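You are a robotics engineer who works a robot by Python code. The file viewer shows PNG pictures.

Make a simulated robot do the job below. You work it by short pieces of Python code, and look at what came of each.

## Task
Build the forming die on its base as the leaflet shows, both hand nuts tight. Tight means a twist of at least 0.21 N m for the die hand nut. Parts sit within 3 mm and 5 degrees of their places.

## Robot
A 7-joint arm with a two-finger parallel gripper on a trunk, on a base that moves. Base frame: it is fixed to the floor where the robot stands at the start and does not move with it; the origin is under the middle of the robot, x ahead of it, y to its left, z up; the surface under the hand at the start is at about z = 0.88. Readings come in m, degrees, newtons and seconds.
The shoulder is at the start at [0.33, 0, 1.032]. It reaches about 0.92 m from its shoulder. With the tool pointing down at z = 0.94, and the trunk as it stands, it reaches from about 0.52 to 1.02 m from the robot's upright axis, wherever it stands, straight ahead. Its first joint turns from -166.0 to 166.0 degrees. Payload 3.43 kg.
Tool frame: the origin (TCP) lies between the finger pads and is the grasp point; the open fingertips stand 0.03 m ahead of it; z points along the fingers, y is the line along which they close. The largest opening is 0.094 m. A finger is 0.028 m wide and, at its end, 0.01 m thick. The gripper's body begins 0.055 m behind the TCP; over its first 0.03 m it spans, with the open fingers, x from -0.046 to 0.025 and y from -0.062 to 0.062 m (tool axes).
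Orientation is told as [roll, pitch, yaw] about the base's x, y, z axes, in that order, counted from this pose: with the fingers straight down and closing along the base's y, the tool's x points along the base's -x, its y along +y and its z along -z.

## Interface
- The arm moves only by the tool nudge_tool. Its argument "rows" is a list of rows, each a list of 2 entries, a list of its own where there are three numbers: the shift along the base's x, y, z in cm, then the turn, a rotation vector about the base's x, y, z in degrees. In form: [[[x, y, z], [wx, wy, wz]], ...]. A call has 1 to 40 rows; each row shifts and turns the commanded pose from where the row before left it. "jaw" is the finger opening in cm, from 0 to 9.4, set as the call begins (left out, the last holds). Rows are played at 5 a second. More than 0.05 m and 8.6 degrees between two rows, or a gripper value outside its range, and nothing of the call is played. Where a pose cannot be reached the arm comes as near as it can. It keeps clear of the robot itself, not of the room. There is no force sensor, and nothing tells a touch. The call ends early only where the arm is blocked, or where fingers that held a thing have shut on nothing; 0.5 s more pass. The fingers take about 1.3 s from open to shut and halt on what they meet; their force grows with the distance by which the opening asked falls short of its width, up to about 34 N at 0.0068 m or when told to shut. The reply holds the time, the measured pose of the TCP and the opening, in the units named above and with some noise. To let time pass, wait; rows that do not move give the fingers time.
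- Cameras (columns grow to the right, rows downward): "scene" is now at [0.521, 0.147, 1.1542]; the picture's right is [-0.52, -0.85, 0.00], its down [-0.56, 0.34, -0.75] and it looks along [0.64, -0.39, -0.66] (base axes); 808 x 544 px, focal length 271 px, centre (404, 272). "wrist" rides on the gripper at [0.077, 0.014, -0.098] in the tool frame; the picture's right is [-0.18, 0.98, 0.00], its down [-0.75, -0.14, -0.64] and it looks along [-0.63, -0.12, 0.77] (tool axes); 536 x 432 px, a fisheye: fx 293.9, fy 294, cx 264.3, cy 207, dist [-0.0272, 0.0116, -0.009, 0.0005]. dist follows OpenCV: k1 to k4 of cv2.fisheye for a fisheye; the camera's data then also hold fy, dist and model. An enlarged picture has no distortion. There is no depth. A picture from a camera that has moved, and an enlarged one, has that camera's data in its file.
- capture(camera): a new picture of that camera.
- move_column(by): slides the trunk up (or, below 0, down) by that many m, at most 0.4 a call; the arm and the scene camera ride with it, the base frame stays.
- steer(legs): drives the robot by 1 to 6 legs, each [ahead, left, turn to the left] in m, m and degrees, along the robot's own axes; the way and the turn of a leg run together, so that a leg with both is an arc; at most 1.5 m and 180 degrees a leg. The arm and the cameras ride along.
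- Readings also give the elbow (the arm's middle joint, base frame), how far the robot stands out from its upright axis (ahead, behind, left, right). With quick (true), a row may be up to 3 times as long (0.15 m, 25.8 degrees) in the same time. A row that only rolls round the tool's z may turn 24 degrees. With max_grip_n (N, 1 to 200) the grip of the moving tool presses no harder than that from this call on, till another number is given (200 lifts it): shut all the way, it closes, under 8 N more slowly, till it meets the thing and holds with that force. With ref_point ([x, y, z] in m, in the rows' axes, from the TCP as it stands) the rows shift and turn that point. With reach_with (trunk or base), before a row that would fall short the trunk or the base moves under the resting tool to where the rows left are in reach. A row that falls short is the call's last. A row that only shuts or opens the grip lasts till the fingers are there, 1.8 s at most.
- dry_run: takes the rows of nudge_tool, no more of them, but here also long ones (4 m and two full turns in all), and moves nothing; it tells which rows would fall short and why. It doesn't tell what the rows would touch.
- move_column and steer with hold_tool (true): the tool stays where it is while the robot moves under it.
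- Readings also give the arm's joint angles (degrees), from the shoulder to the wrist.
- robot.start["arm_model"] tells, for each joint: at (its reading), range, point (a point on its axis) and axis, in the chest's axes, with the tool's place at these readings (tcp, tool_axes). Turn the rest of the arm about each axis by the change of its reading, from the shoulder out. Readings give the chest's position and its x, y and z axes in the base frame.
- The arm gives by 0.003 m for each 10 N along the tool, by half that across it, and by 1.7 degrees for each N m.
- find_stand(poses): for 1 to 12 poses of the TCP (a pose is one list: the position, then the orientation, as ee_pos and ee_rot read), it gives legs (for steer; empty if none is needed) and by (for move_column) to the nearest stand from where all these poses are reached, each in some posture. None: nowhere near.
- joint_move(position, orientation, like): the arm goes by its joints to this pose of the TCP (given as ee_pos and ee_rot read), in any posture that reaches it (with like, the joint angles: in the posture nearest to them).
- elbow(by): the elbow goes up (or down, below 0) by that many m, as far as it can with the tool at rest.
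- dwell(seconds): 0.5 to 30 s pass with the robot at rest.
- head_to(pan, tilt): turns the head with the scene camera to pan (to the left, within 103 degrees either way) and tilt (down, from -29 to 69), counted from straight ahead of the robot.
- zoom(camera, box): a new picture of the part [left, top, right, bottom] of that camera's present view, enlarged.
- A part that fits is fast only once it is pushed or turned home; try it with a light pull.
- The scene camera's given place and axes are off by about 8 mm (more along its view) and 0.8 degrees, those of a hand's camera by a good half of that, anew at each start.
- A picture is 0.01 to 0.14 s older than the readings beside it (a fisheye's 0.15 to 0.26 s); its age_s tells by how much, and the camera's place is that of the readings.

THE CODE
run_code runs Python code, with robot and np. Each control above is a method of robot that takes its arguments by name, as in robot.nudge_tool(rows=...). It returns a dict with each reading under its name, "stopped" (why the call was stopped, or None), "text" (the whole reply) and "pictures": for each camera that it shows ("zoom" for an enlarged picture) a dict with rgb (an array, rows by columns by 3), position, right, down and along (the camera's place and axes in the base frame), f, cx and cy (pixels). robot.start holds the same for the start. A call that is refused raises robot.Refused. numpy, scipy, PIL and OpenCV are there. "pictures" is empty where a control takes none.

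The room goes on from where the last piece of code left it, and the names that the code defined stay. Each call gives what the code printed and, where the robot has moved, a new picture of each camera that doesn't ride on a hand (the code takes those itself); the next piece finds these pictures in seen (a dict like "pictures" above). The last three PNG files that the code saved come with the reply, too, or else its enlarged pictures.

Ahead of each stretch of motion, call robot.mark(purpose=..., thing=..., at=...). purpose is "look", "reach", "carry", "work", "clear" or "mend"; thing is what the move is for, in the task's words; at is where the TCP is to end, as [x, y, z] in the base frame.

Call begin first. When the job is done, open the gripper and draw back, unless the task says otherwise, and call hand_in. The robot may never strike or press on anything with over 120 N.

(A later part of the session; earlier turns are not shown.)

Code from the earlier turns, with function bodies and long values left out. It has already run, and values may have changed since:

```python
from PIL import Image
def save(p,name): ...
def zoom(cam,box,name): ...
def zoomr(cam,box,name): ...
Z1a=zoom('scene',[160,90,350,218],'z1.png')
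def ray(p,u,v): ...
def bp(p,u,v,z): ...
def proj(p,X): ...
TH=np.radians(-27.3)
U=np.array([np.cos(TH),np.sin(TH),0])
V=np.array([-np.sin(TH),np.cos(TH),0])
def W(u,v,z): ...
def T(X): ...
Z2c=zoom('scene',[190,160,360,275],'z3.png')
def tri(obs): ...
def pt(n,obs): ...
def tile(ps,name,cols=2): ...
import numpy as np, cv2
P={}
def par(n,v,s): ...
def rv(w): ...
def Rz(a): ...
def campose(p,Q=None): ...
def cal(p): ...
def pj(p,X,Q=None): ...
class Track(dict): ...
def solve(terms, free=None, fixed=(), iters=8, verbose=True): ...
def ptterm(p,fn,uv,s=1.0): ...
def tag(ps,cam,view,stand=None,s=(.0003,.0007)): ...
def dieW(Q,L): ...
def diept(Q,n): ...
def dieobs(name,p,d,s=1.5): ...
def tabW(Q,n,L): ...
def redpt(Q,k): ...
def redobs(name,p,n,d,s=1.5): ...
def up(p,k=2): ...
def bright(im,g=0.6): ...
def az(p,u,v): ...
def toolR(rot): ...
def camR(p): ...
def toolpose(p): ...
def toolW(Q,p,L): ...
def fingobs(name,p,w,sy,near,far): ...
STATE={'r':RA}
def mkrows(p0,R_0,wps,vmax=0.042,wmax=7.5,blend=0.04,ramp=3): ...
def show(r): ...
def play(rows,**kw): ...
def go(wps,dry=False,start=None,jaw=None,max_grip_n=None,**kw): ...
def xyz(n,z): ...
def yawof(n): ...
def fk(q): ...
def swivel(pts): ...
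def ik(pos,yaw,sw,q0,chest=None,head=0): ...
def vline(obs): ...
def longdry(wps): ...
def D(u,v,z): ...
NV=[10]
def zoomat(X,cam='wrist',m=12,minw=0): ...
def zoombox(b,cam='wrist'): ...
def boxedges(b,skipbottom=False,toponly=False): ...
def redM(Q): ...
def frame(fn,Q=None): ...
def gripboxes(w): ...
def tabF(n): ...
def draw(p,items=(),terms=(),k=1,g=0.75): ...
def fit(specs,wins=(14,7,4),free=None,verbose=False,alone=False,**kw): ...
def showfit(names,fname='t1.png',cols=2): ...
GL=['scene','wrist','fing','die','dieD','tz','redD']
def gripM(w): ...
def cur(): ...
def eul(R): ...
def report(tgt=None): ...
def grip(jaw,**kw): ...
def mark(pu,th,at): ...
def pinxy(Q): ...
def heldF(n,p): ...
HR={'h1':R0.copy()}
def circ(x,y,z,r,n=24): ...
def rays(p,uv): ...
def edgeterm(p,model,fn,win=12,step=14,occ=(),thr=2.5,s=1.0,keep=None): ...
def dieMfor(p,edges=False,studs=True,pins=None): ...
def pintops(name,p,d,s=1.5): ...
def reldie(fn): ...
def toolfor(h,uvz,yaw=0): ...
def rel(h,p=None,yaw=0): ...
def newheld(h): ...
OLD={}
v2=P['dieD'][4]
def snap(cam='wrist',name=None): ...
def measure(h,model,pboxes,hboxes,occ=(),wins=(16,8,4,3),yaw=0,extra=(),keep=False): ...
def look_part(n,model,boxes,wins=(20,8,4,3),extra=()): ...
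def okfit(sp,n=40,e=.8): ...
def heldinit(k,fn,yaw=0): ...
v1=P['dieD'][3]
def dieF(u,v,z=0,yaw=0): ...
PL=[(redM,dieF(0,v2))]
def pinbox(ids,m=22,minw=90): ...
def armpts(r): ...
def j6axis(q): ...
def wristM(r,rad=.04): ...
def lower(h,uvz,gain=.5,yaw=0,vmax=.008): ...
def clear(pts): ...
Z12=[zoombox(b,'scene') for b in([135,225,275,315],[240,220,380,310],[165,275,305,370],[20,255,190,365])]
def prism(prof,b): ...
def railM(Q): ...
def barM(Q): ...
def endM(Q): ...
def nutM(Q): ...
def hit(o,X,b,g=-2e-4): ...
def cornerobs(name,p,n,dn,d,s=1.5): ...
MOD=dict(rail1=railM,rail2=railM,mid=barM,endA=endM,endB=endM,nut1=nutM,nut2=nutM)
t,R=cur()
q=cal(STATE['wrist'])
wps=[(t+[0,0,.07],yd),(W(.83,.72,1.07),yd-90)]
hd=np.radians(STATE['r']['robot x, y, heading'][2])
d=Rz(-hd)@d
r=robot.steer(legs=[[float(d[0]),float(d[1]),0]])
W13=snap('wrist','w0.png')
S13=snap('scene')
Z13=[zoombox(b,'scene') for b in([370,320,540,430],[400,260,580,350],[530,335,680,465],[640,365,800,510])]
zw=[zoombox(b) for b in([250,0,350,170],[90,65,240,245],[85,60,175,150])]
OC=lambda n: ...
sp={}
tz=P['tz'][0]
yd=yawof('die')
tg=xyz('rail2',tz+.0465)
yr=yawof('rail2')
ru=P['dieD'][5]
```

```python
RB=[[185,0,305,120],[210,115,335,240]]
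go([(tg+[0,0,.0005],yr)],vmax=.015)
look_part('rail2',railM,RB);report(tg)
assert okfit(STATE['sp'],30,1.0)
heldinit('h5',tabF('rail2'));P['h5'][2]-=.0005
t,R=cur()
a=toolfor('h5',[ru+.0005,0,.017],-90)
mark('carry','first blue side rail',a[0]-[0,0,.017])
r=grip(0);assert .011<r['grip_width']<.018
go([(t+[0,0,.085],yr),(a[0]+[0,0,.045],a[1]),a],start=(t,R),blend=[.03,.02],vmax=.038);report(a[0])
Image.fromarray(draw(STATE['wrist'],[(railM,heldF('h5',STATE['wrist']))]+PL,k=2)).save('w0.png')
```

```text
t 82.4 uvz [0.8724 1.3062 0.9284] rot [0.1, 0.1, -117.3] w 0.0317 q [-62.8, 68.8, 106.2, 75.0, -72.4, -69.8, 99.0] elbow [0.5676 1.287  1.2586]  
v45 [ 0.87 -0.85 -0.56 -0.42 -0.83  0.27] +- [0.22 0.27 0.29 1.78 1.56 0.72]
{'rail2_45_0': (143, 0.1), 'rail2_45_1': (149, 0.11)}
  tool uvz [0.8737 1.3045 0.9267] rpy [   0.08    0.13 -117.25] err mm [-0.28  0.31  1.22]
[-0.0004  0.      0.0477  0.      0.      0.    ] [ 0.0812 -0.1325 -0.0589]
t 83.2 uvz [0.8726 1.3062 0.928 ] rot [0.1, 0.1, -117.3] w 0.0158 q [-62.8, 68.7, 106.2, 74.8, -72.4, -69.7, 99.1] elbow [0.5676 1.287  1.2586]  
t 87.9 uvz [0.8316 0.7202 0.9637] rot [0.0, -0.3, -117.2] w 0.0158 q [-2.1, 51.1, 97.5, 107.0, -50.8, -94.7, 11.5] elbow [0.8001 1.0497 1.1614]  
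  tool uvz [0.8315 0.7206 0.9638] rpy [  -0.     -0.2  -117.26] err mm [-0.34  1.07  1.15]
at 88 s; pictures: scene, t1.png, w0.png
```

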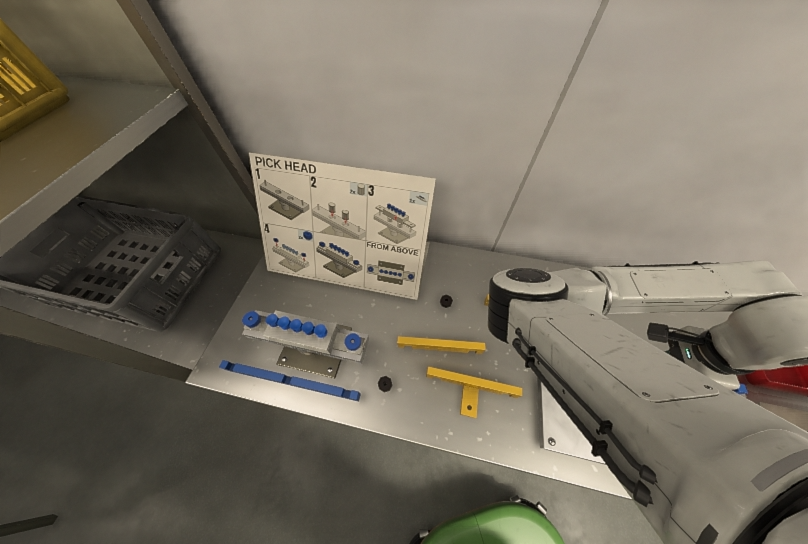

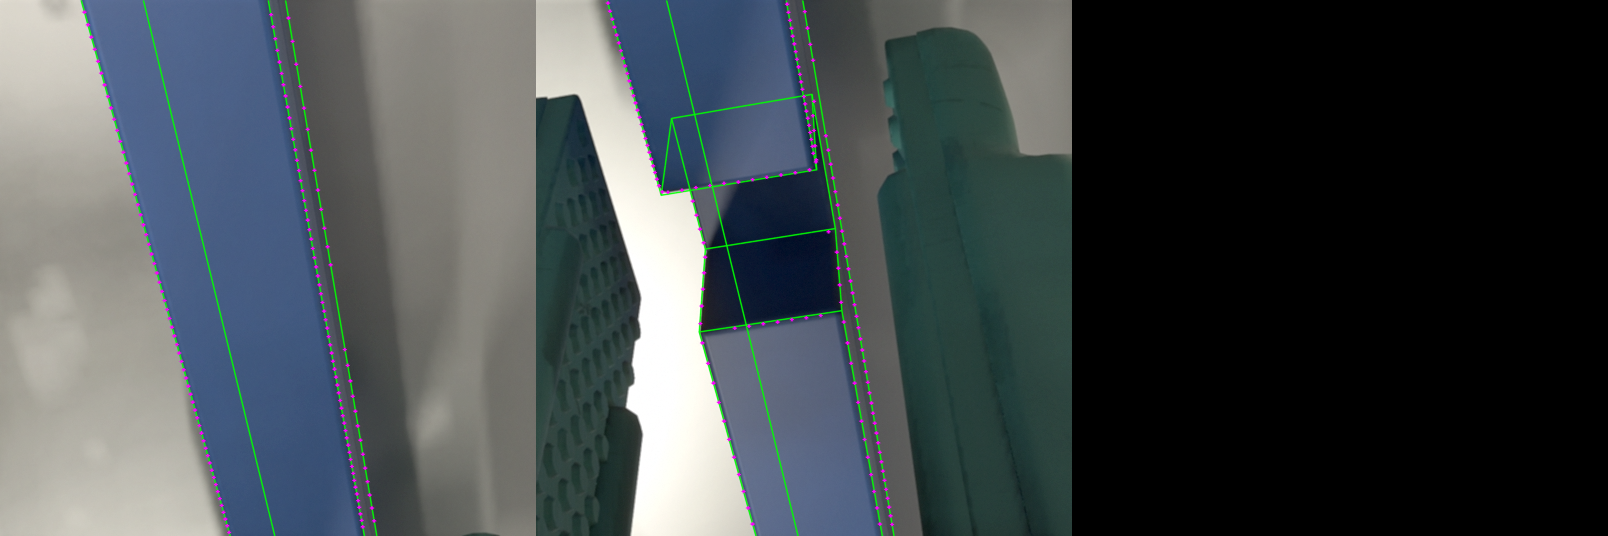

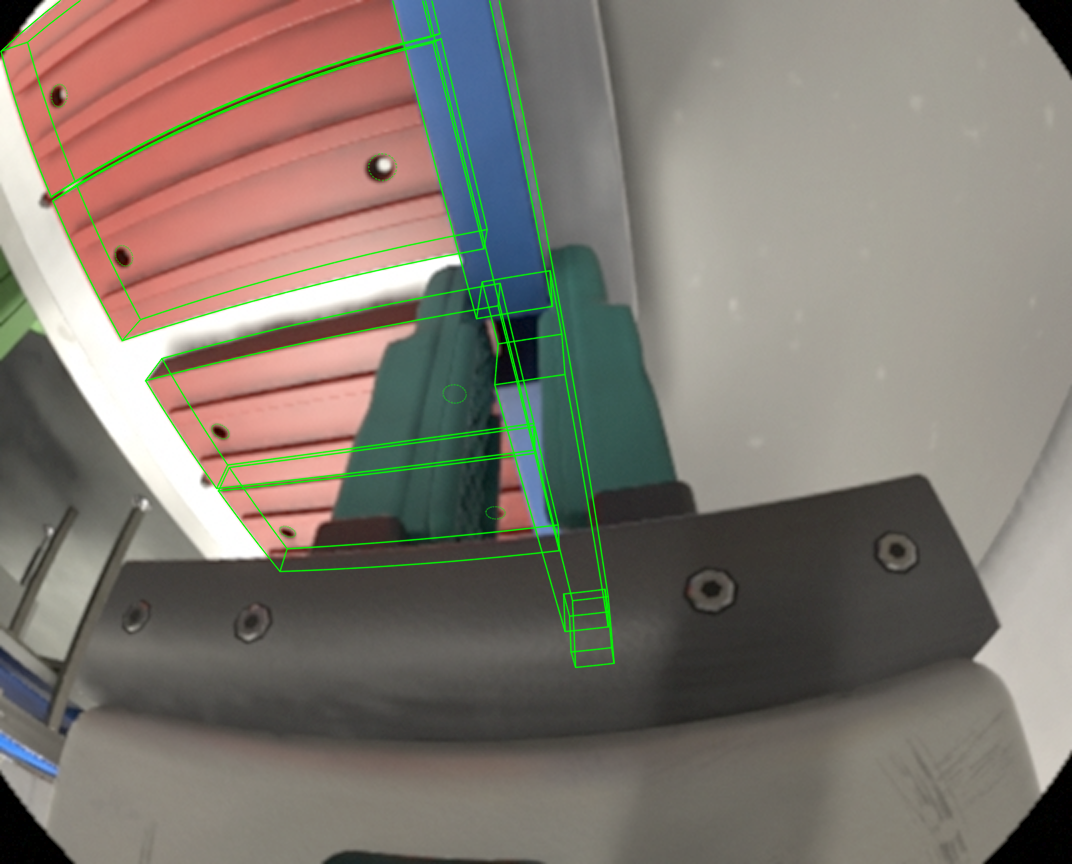

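```python
def placedF(n,u,v,yaw=0,s=(.0004,.0004,.004)):
    par(n,[0,0,0],s);y0=np.radians(yaw)
    def f(Q,L): d=Q[n];return dieW(Q,np.atleast_2d(L)@Rz(y0+d[2]).T+[u+d[0],v+d[1],0])
    return f
PL0=PL;PL=[(redM,placedF(f'pl{i}',0,v)) for i,v in enumerate((v2,v1,-v2,-v1))]
sp={f'g{k}pl{i}':(Z13[k],*PL[i],dict(occ=PL[:i]+PL[i+1:])) for k,i in((2,0),(2,1),(3,2),(3,3))}
p41=OLD['h4_41h0'].p
for n,i in(('h4_41h0',3),('h4_41h1',3),('h4_41x0',1),('h4_41x1',2)): sp[n]=(OLD[n].p,*PL[i],dict(occ=PL[:i]+PL[i+1:]))
sp['h4_41x0b']=(OLD['h4_41x0'].p,*PL[0],dict(occ=PL[1:]))
for n in('h4_41d0','h4_41d1'): sp[n]=(OLD[n].p,OLD[n].model,dieW,dict(occ=PL))
fit(sp,wins=(5,3),verbose=['pl0','pl1','pl2','pl3','railD','wrist'])
EX5=[([130,10,250,130],*PL[1]),([10,60,130,180],*PL[1]),([0,0,110,110],*PL[0]),([60,150,190,280],*PL[3]),([85,205,185,300],*PL[2])]
h,t=measure('h5',railM,[pinbox([8]),pinbox([9])],RB,occ=PL,wins=(16,8,5,3),yaw=-90,extra=EX5)
```

```text
pl0 [-0.1  -0.06 -0.82] +- [0.13 0.17 2.06]
pl1 [-0.37  0.01  0.54] +- [0.11 0.14 2.01]
pl2 [ 0.09 -0.16 -1.16] +- [0.09 0.16 2.13]
pl3 [ 0.19  0.03 -5.43] +- [0.09 0.1  1.05]
railD [154.55   7.95  33.09 130.91   8.91  16.27] +- [0.34 0.04 0.24 0.4  0.08 0.4 ]
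wrist [ 1.99  2.04 12.5  -4.21  0.97 -2.68] +- [0.15 0.29 0.64 0.85 0.9  0.78]
{'g2pl0': (128, 0.13), 'g2pl1': (109, 0.12), 'g3pl2': (109, 0.24), 'g3pl3': (126, 0.16), 'h4_41h0': (100, 0.19), 'h4_41h1': (94, 0.22), 'h4_41x0': (116, 0.25), 'h4_41x1': (89, 0.26), 'h4_41x0b': (37, 0.08), 'h4_41d0': (12, 0.21), 'h4_41d1': (17, 0.61)}
h5_46 [-2.37  0.12 47.19  1.64 -9.81 -1.1 ] +- [0.22 0.1  0.34 2.5  6.38 1.39]
v46 [-0.15  0.27 -0.79  0.98  0.38 -1.6 ] +- [0.19 0.2  0.2  1.12 1.2  0.66]
{'h5_46h0': (142, 0.17), 'h5_46h1': (48, 0.3), 'h5_46d1': (1, 1.7), 'h5_46x0': (49, 0.5), 'h5_46x1': (66, 0.25), 'h5_46x2': (110, 0.27), 'h5_46x3': (113, 0.4), 'h5_46x4': (19, 0.19)}
  part in die frame mm [73.99 -0.84 17.09] deg [-0.73  0.15 -0.11]
at 88 s; pictures: t1.png
```

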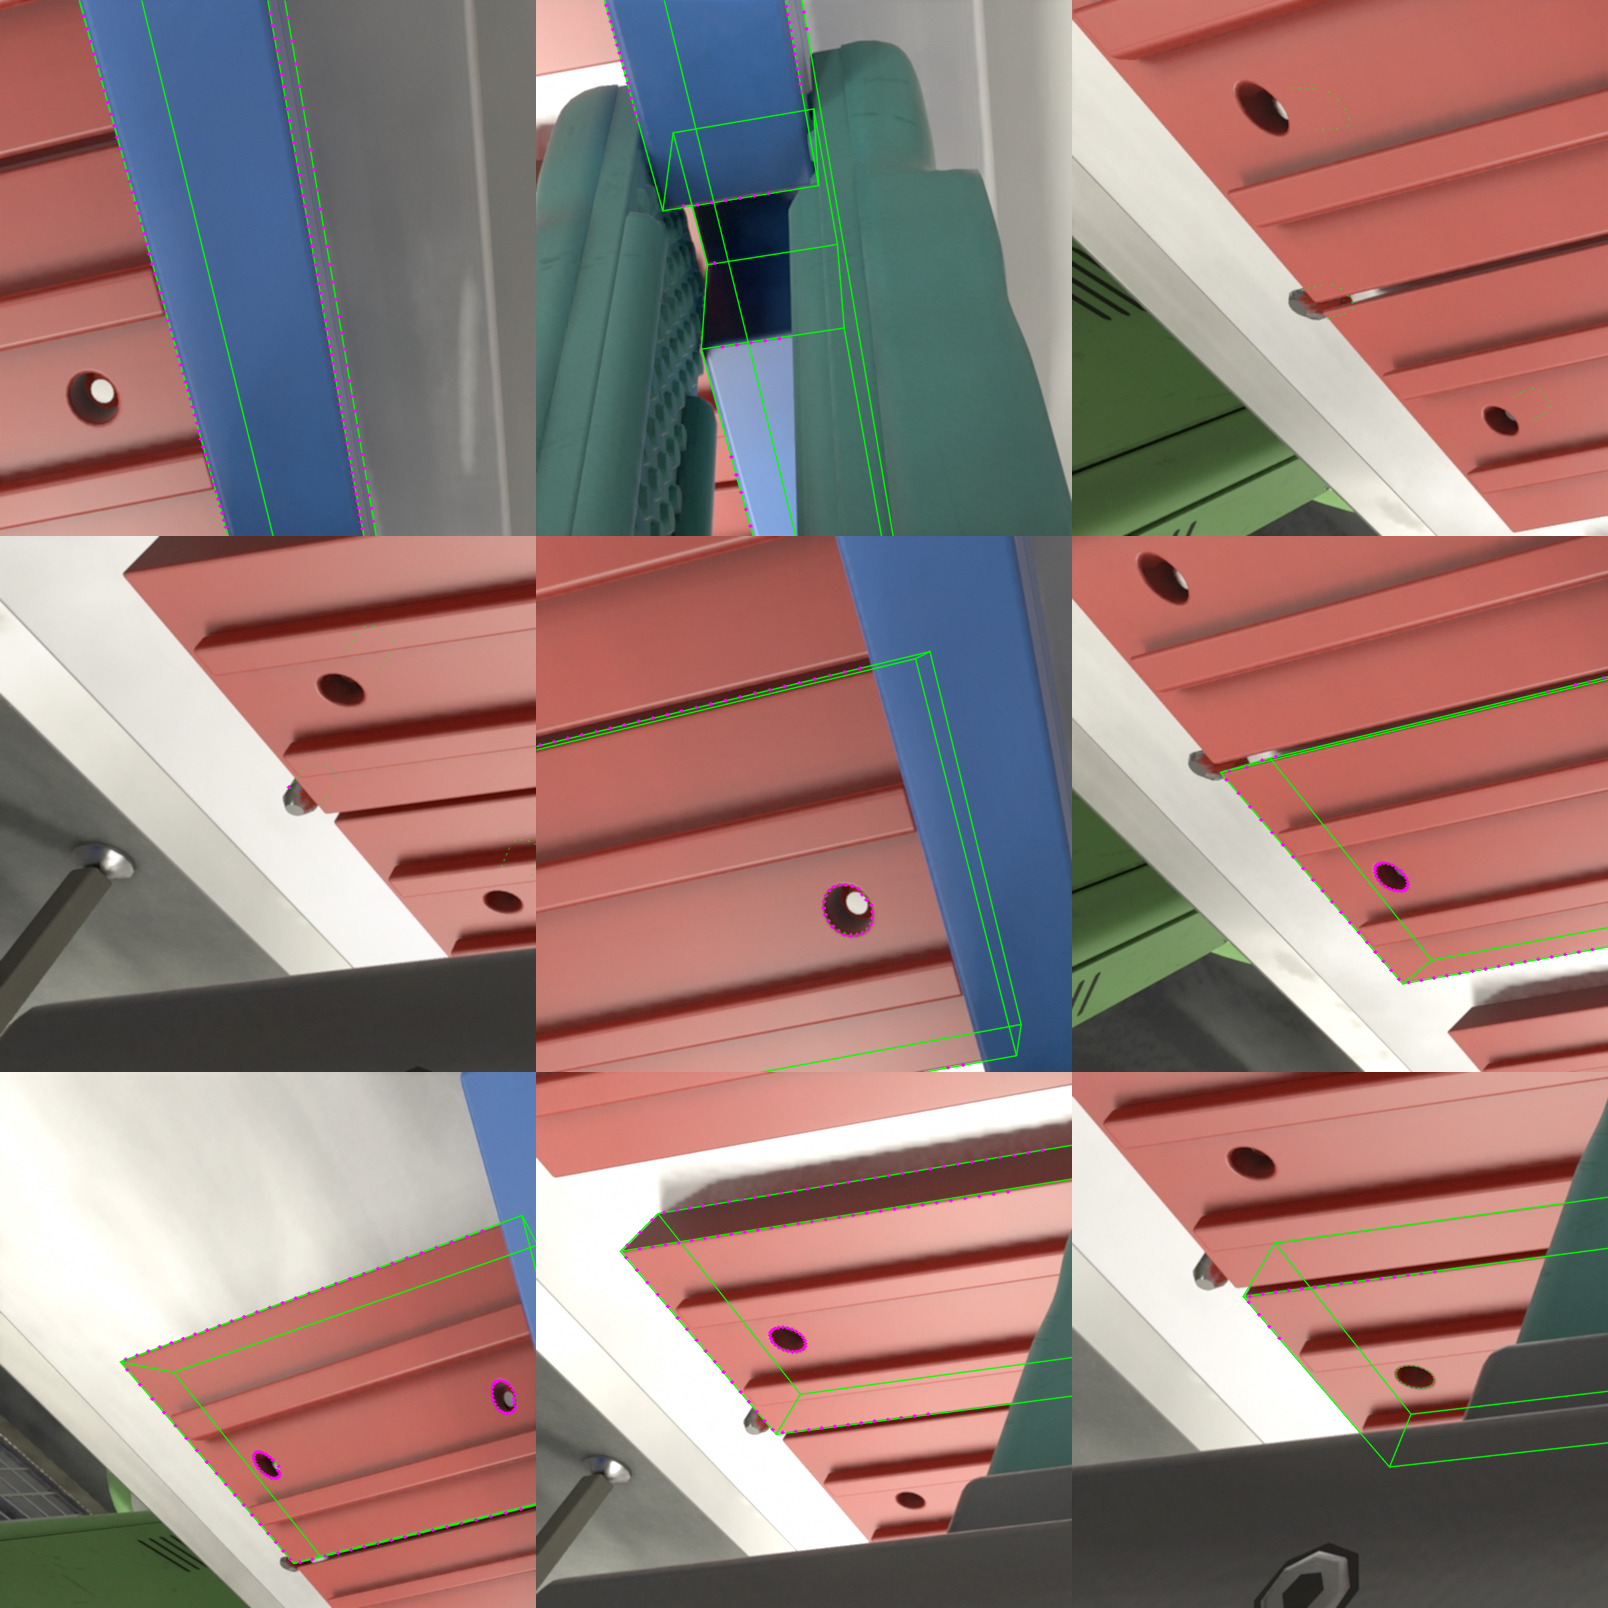

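```python
lower(h,[ru+.0002,0,-.0005],yaw=-90)
cur();EX5=[([120,10,240,130],*PL[1]),([0,65,120,185],*PL[1]),([0,0,110,110],*PL[0]),([45,165,175,295],*PL[3])]
h,t=measure(h,railM,[],RB,occ=PL,wins=(16,8,5,3),yaw=-90,extra=EX5)
```

```text
t 89.1 uvz [0.8318 0.7215 0.947 ] rot [0.0, 0.0, -117.1] w 0.0158 q [-2.2, 50.1, 98.6, 105.1, -49.4, -93.3, 12.2] elbow [0.7937 1.0484 1.1598]  
h5_47 [-2.51 -0.81 47.44 28.56 -9.65 -0.17] +- [0.21 0.09 0.33 2.42 5.15 1.22]
v47 [ 0.69 -0.2  -1.74  1.96 -1.57 -3.4 ] +- [0.18 0.19 0.18 1.26 1.18 0.7 ]
{'h5_47h0': (124, 0.13), 'h5_47h1': (51, 0.27), 'h5_47x0': (41, 0.34), 'h5_47x1': (71, 0.27), 'h5_47x2': (125, 0.26), 'h5_47x3': (95, 0.5)}
  part in die frame mm [73.53 -0.31  0.26] deg [-0.35  1.58  0.04]
at 89 s; pictures: scene, t1.png
```

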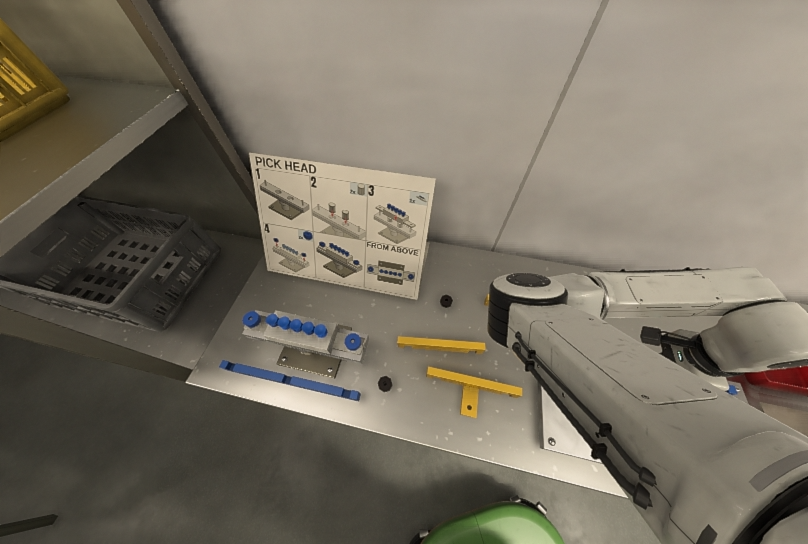

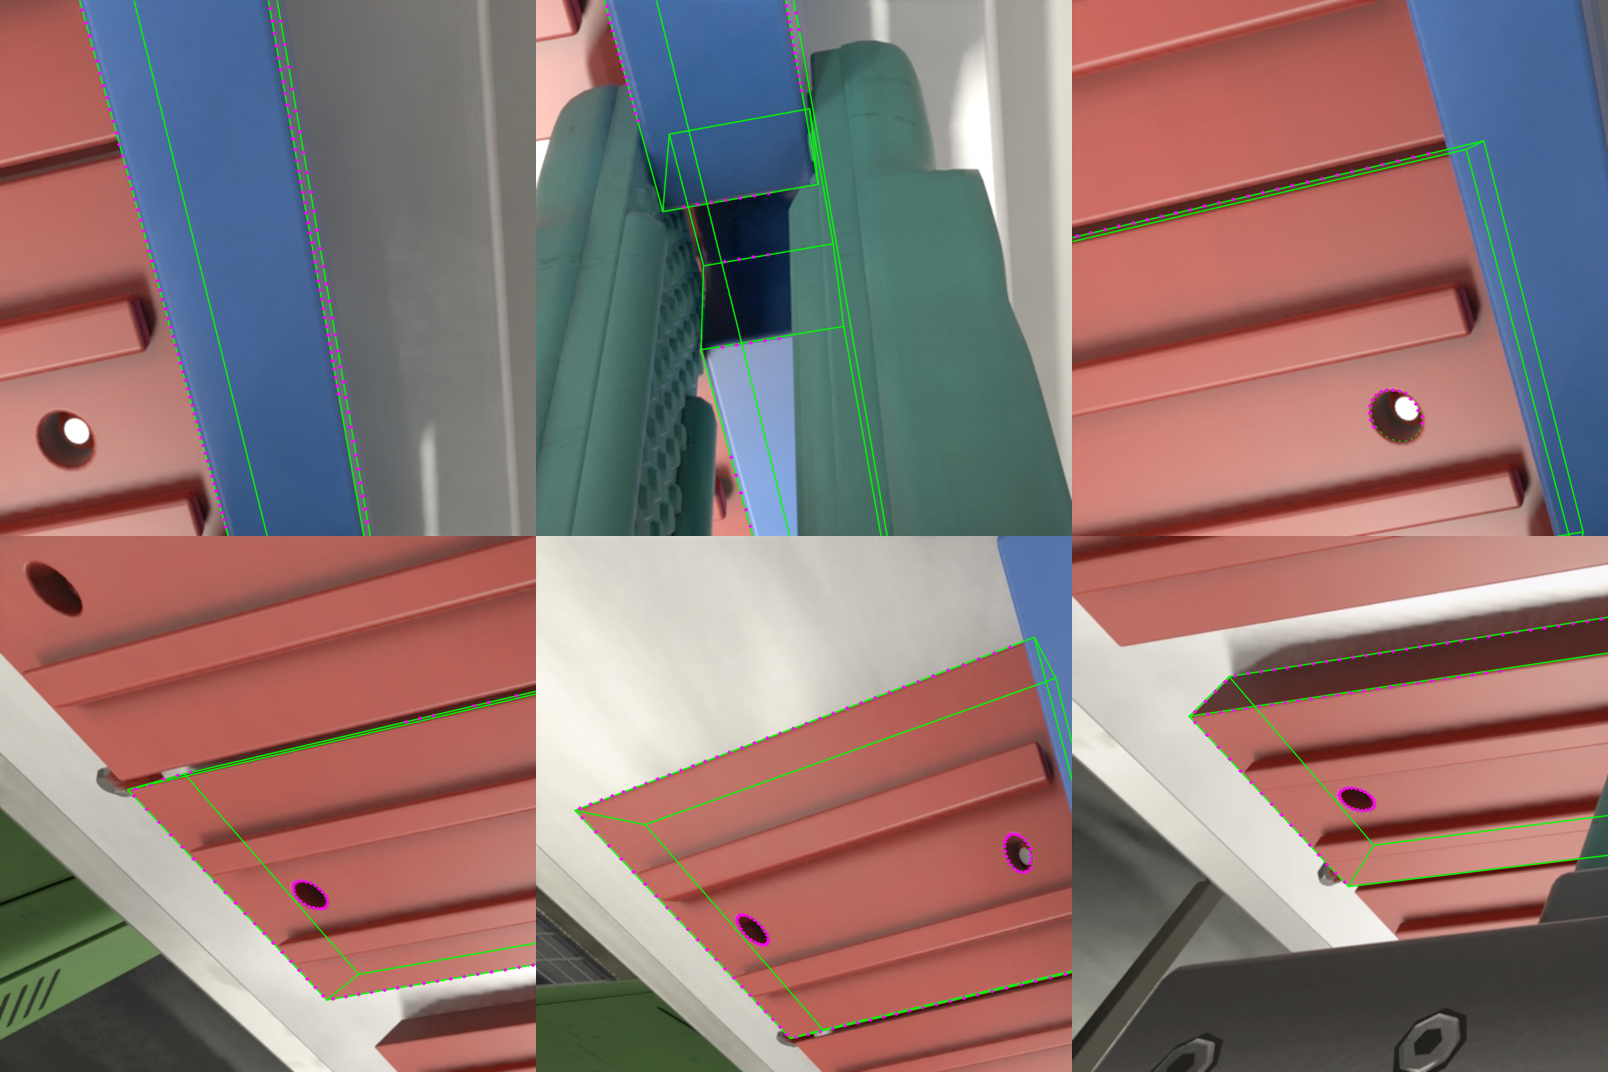

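```python
def newheld(h):
    k=h.split('_')[0]+f'_{NV[0]}';HR[k]=HR[h];x=P[h].copy();x[1]=.00012;x[3]=0;par(k,x,[.002,.0003,.002,.002,.015,.004]);return k
t,R=cur();yr=yawof('rail1')
mark('clear','first blue side rail',t+[0,0,.06])
grip(3.0)
PL.append((railM,placedF('prf',ru,0,-90,(.0004,.0004,.003))))
tg=xyz('rail1',tz+.047)
mark('reach','second blue side rail',tg)
wps=[(t+[0,0,.07],yd-90),(tg+[0,0,.085]-V*.2,yr),(tg+[0,0,.075]-U*.002,yr),(tg+[0,0,.032]-U*.002,yr)]
go(wps,start=(t,R),blend=[.04,.15,.03],dry=True)
r=go(wps,start=(t,R),blend=[.04,.15,.03]);print(swivel(fk(r['joint angles'])[2]))
look_part('rail1',railM,[[190,0,310,120],[205,100,325,220]]);report(tg)
S14=snap('scene');Z14=[zoombox(b,'scene') for b in([530,335,680,435],[640,355,790,455])];tile([draw(p,PL[4:]) for p in Z14],'t2.png')
```

```text
t 90.1 uvz [0.8327 0.7227 0.9467] rot [0.0, 0.0, -117.1] w 0.0298 q [-2.4, 50.1, 98.8, 105.0, -49.3, -93.1, 12.4] elbow [0.7937 1.0518 1.1604]  
23 every row is in reach
t 95.1 uvz [0.6591 1.4511 0.9582] rot [-0.4, -0.2, -116.5] w 0.0298 q [-87.0, 78.5, 114.5, 71.8, -85.9, -63.7, 128.3] elbow [0.4115 1.2869 1.3142]  
77.01213237058032
v48 [ 0.2   1.28  0.81  0.56 -1.05  1.23] +- [0.28 0.3  0.42 1.75 1.64 0.82]
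{'rail1_48_0': (98, 0.2), 'rail1_48_1': (113, 0.36)}
  tool uvz [0.6587 1.4495 0.9577] rpy [  -0.32   -0.16 -116.52] err mm [-2.01  0.73 31.69]
at 95 s; pictures: scene, w0.png, t1.png, t2.png
```

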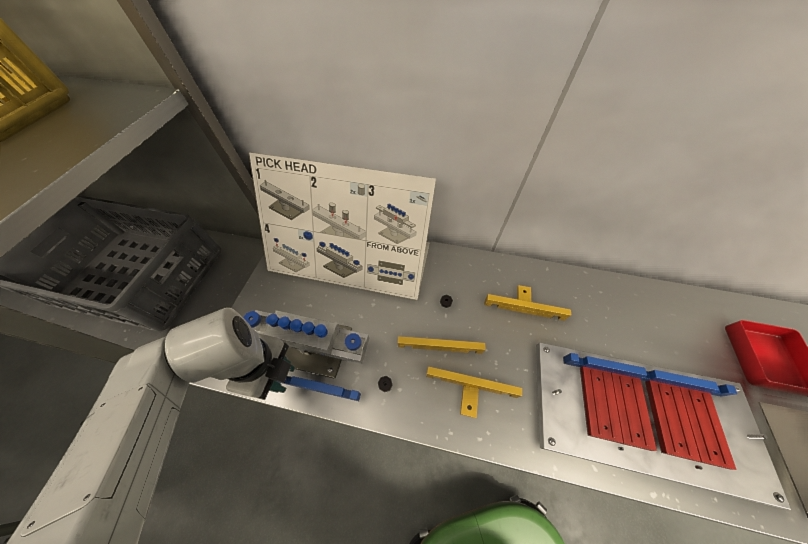

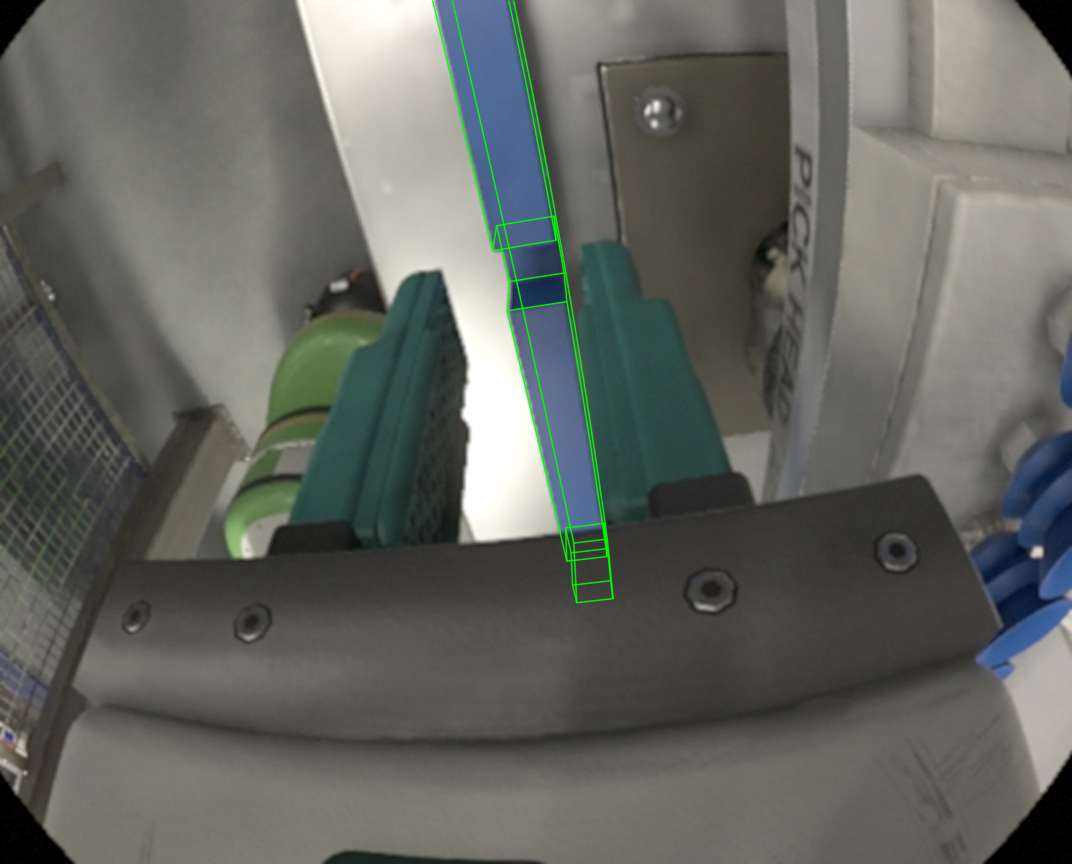

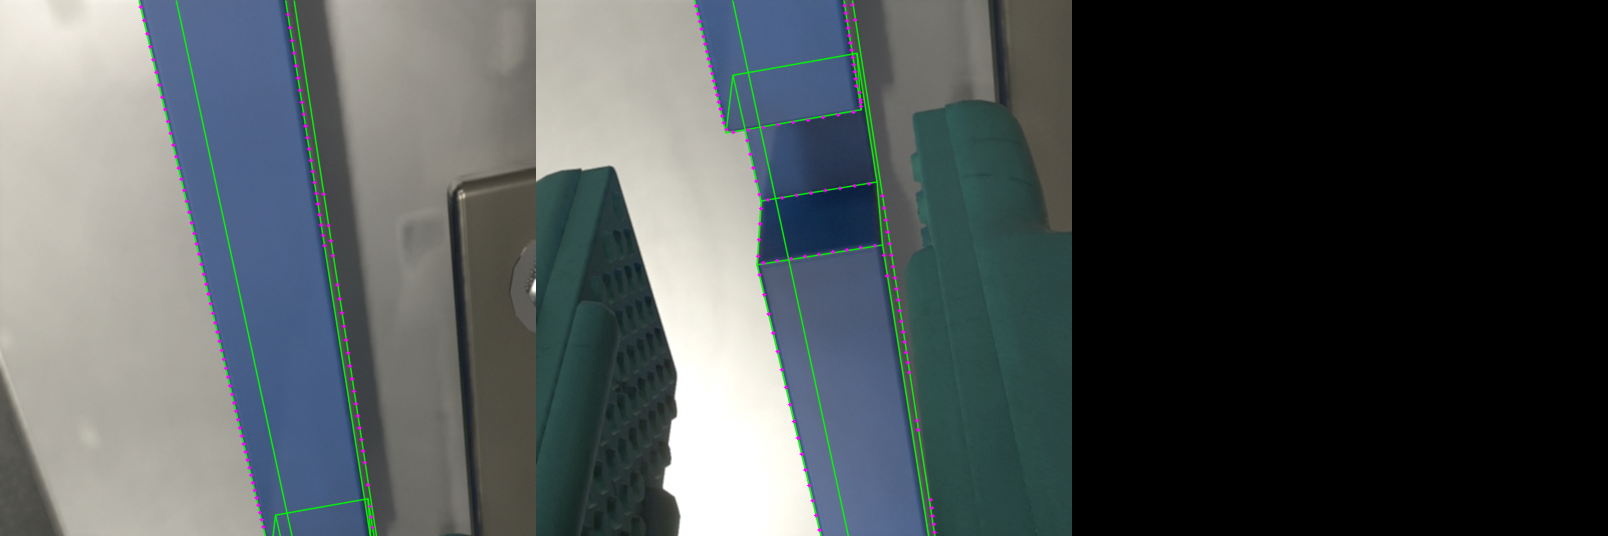

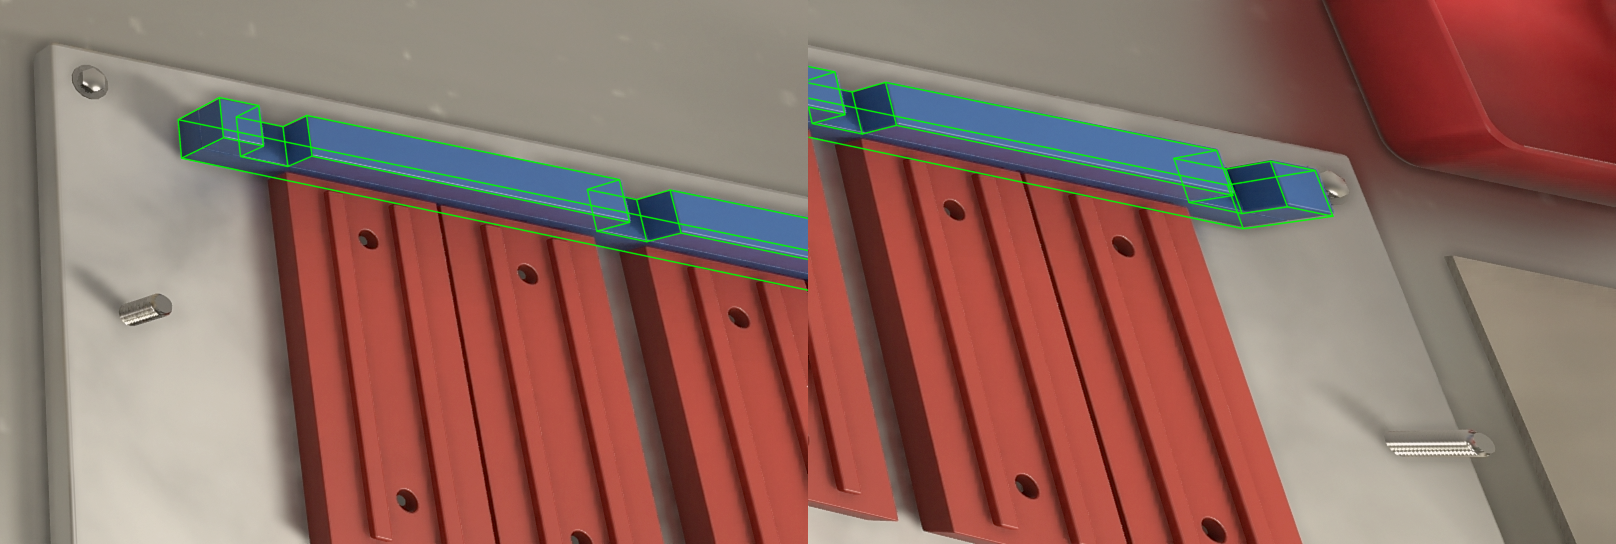

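```python
p=cal(STATE['wrist']);e=[T(bp(p,u/2-.5,v/2-.5,z)) for u,v,z in[(942,176,.995),(875,470,.995),(850,130,.951)]];print(e)
gap=min(x[0] for x in e)-(T(tg)[0]-.001+.051);print('gap',gap);assert gap>.003
sp={f'prf{k}':(Z14[k],*PL[4],dict(occ=PL[:4])) for k in(0,1)}
for k,i in((0,0),(0,1),(1,2),(1,3)): sp[f's14_{k}pl{i}']=(Z14[k],*PL[i],dict(occ=PL[:i]+PL[i+1:]))
t0,R0_=cur()
go([(tg-U*.001,yr)],vmax=.012)
look_part('rail1',railM,RB);report(tg)
assert okfit(STATE['sp'],30,1.0) and not STATE['r']['stopped']
fit(sp,wins=(4,3),verbose=['prf','railD','die'])
heldinit('h6',tabF('rail1'));P['h6'][2]-=.0005
t,R=cur()
a=toolfor('h6',[-ru-.0005,0,.017],-90)
mark('carry','second blue side rail',a[0]-[0,0,.017])
r=grip(0);assert .011<r['grip_width']<.018
go([(t+[0,0,.085]-U*.006,yr),(a[0]+[0,0,.045]-U*.006,a[1]),a],start=(t,R),blend=[.03,.02],vmax=.038);report(a[0])
Image.fromarray(draw(STATE['wrist'],[(railM,heldF('h6',STATE['wrist']))]+PL,k=2)).save('w0.png')
```

```text
[array([0.7133, 1.4989, 0.995 ]), array([0.7129, 1.4546, 0.995 ]), array([0.725 , 1.4923, 0.951 ])]
gap 0.0021967535660167847
Traceback (most recent call last):
  File "code57", line 2, in <module>
    gap=min(x[0] for x in e)-(T(tg)[0]-.001+.051);print('gap',gap);assert gap>.003
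                                                                          ^^^^^^^^
AssertionError
at 95 s; pictures: none, as the robot has not moved
```

```python
za=zoombox([400,30,520,150]);zb=zoombox([235,290,375,380],'scene');tile([za,zb],'t1.png')
```

```text
at 95 s; pictures: t1.png
```

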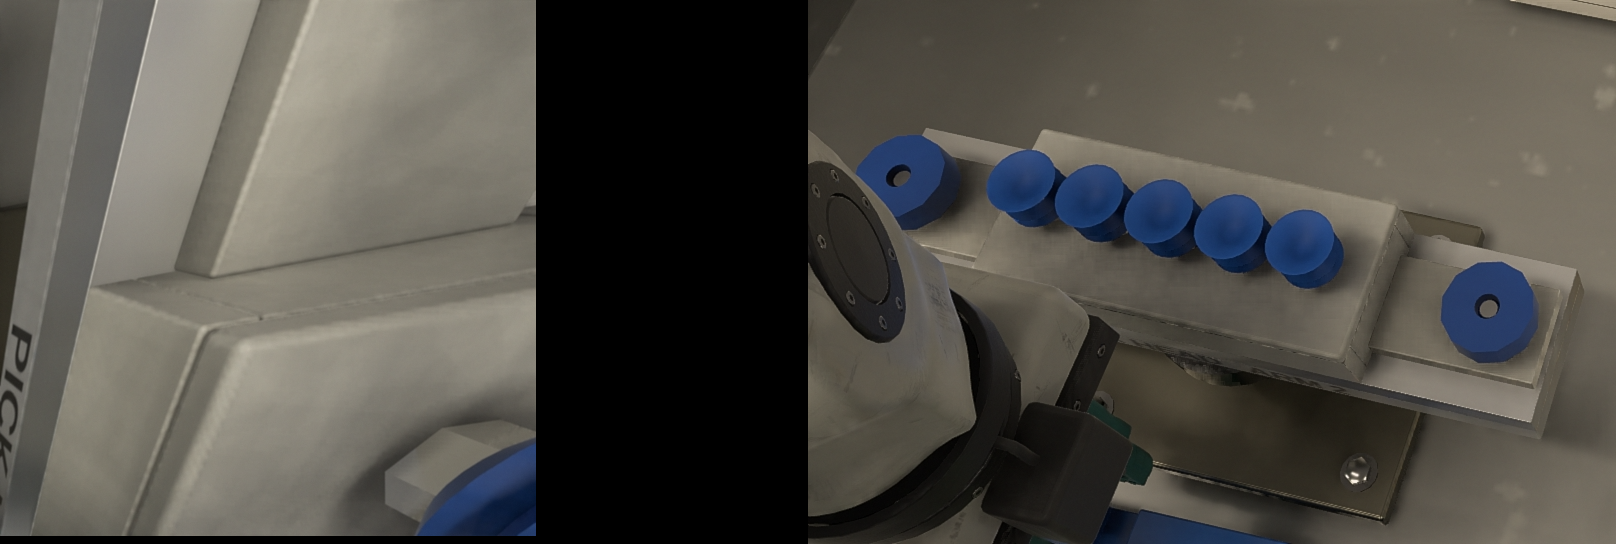

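```python
c1=pt('top near left',[(cal(za),240,342),(cal(Z12[3]),146,141)])
c2=pt('top near right',[(cal(zb),1342-808,361),(cal(Z12[3]),400,197),(cal(Z1a),239,123),(cal(Z2c),279,175)])
print(T(bp(cal(za),240,342,c2[2])),T(bp(cal(za),157,530,c2[2])),T(bp(cal(zb),1085-808,302,c2[2])))
print([T(bp(cal(za),203,327,z)) for z in(.975,.98,.985)],[T(bp(cal(za),90,288,z)) for z in(.955,.96,.965)])
```

```text
top near left [0.7183 1.496  0.993 ] [1.3, 0.2]
top near right [0.7205 1.358  0.993 ] [8.6, 5.3, 3.0, 3.0]
[0.7182 1.496  0.993 ] [0.7179 1.4738 0.993 ] [0.7187 1.4529 0.993 ]
[array([0.7278, 1.4918, 0.975 ]), array([0.724 , 1.4936, 0.98  ]), array([0.7201, 1.4953, 0.985 ])] [array([0.7233, 1.4938, 0.955 ]), array([0.7205, 1.4951, 0.96  ]), array([0.7178, 1.4963, 0.965 ])]
at 95 s; pictures: none, as the robot has not moved
```

```python
sp={f'prf{k}':(Z14[k],*PL[4],dict(occ=PL[:4])) for k in(0,1)}
for k,i in((0,0),(0,1),(1,2),(1,3)): sp[f's14_{k}pl{i}']=(Z14[k],*PL[i],dict(occ=PL[:i]+PL[i+1:]))
go([(tg-U*.001,yr)],vmax=.012)
look_part('rail1',railM,RB);report(tg)
assert okfit(STATE['sp'],30,1.0) and not STATE['r']['stopped']
fit(sp,wins=(4,3),verbose=['prf','railD','die'])
heldinit('h6',tabF('rail1'));P['h6'][2]-=.0005
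t,R=cur()
a=toolfor('h6',[-ru-.0005,0,.017],-90)
mark('carry','second blue side rail',a[0]-[0,0,.017])
r=grip(0);assert .011<r['grip_width']<.018
go([(t+[0,0,.085]-U*.006,yr),(a[0]+[0,0,.045]-U*.006,a[1]),a],start=(t,R),blend=[.03,.02],vmax=.038);report(a[0])
Image.fromarray(draw(STATE['wrist'],[(railM,heldF('h6',STATE['wrist']))]+PL,k=2)).save('w0.png')
```

```text
t 96.8 uvz [0.6599 1.4485 0.9273] rot [0.2, -0.1, -116.6] w 0.0298 q [-86.2, 75.1, 114.9, 68.4, -84.3, -61.7, 129.7] elbow [0.4223 1.2828 1.2902]  
v50 [ 0.76  0.26  0.13  0.16 -0.37 -0.42] +- [0.22 0.26 0.28 1.76 1.59 0.74]
{'rail1_50_0': (140, 0.03), 'rail1_50_1': (157, 0.15)}
  tool uvz [0.6603 1.4483 0.9258] rpy [   0.16    0.01 -116.57] err mm [-0.44 -0.44 -0.24]
die [1002.85  291.44  898.65 -474.87] +- [0.33 0.33 0.67 0.89]
prf [0.35 0.21 1.95] +- [0.18 0.24 1.33]
railD [154.51   7.92  33.11 130.84   8.84  16.46] +- [0.28 0.03 0.21 0.27 0.06 0.3 ]
{'prf0': (116, 0.16), 'prf1': (111, 0.2), 's14_0pl0': (135, 0.13), 's14_0pl1': (92, 0.13), 's14_1pl2': (107, 0.24), 's14_1pl3': (147, 0.13)}
[0.0006 0.     0.0463 0.     0.     0.    ] [0.1509 0.0127 0.0068]
t 97.7 uvz [0.6598 1.4482 0.9267] rot [0.2, -0.1, -116.6] w 0.016 q [-86.2, 75.1, 114.9, 68.4, -84.3, -61.7, 129.7] elbow [0.4223 1.2828 1.2902]  
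t 104.0 uvz [0.6804 0.7174 0.963 ] rot [0.2, 0.0, -117.0] w 0.016 q [4.3, 52.6, 112.2, 123.6, -47.4, -95.1, -16.6] elbow [0.8119 1.0266 1.1645]  
  tool uvz [0.6823 0.7165 0.9623] rpy [   0.16    0.08 -116.89] err mm [-0.7  -1.76  0.82]
at 104 s; pictures: scene, t1.png, w0.png
```

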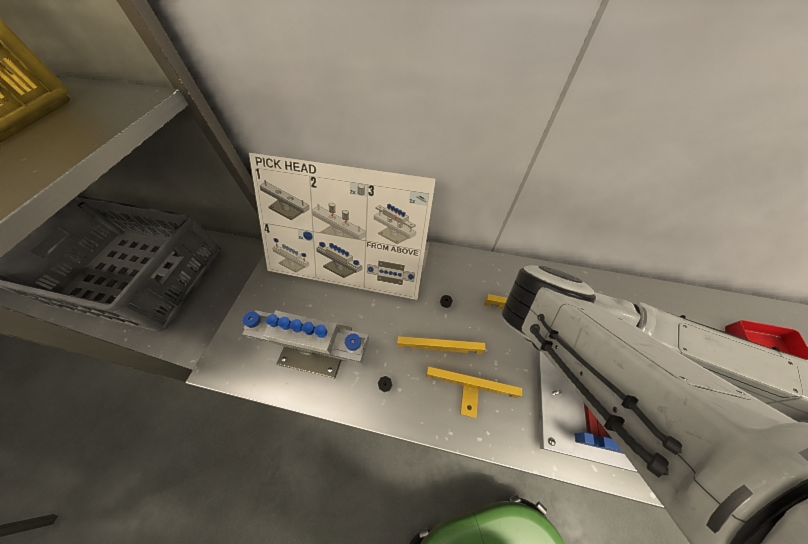

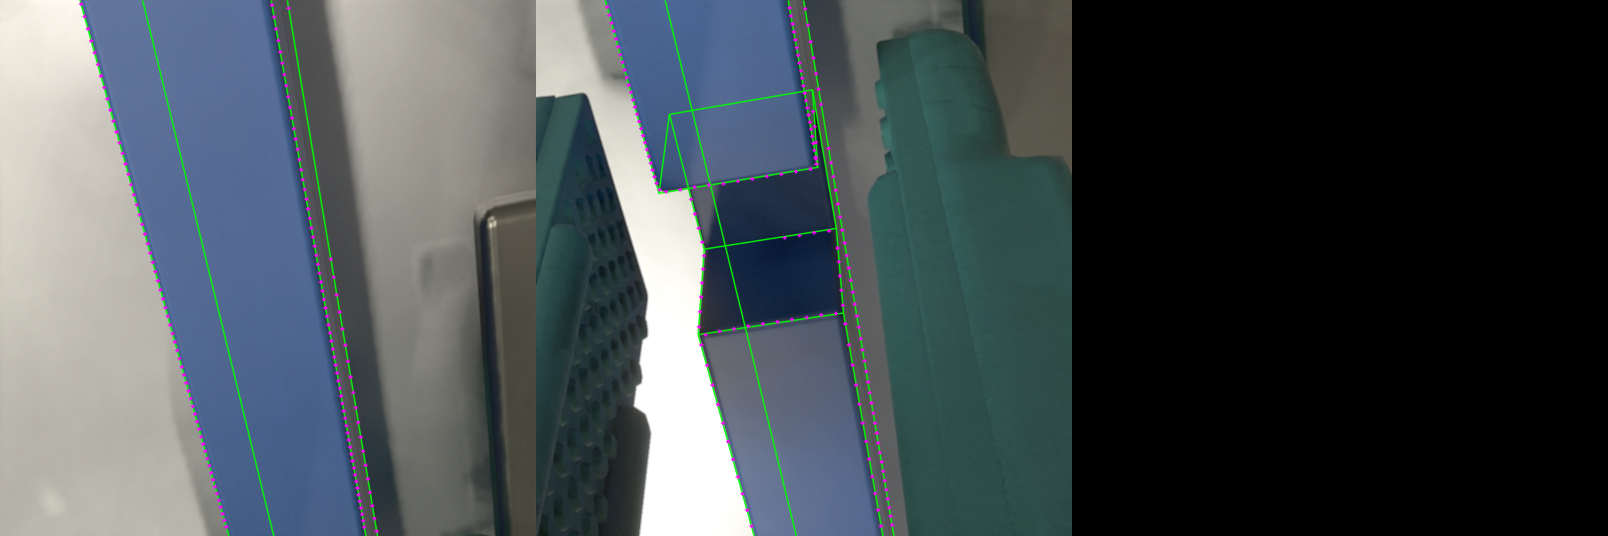

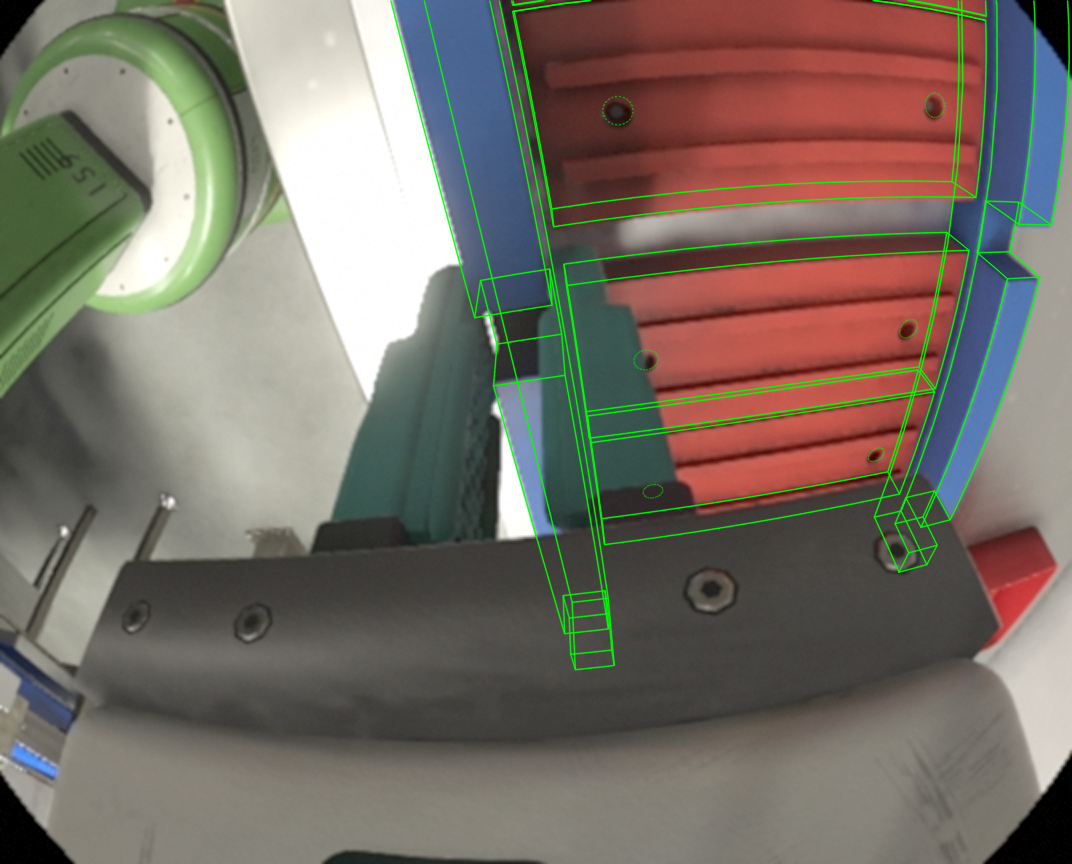

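```python
EX6=[([245,0,365,120],*PL[1]),([400,0,520,120],*PL[1]),([380,105,500,225],*PL[3]),([440,85,536,230],*PL[4])]
h,t=measure('h6',railM,[],RB,occ=PL,wins=(20,10,5,3),yaw=-90,extra=EX6)
S=snap('scene');z=zoombox([530,385,665,475],'scene');Image.fromarray(draw(z,[(railM,heldF(h,STATE['wrist'])),(dieMfor(z,True),dieW)])).save('t2.png')
```

```text
h6_51 [ 0.01  0.09 46.61  0.55 -5.32  0.11] +- [0.2  0.08 0.33 1.62 5.57 1.25]
v51 [ 0.6   1.02 -0.41  0.33 -0.98 -0.3 ] +- [0.24 0.19 0.19 1.27 1.45 0.72]
{'h6_51h0': (143, 0.15), 'h6_51h1': (48, 0.14), 'h6_51x0': (104, 0.29), 'h6_51x1': (72, 0.23), 'h6_51x2': (120, 0.15), 'h6_51x3': (130, 0.5)}
  part in die frame mm [-74.81  -0.98  16.52] deg [-0.18 -0.17  0.3 ]
at 104 s; pictures: t1.png, t2.png
```

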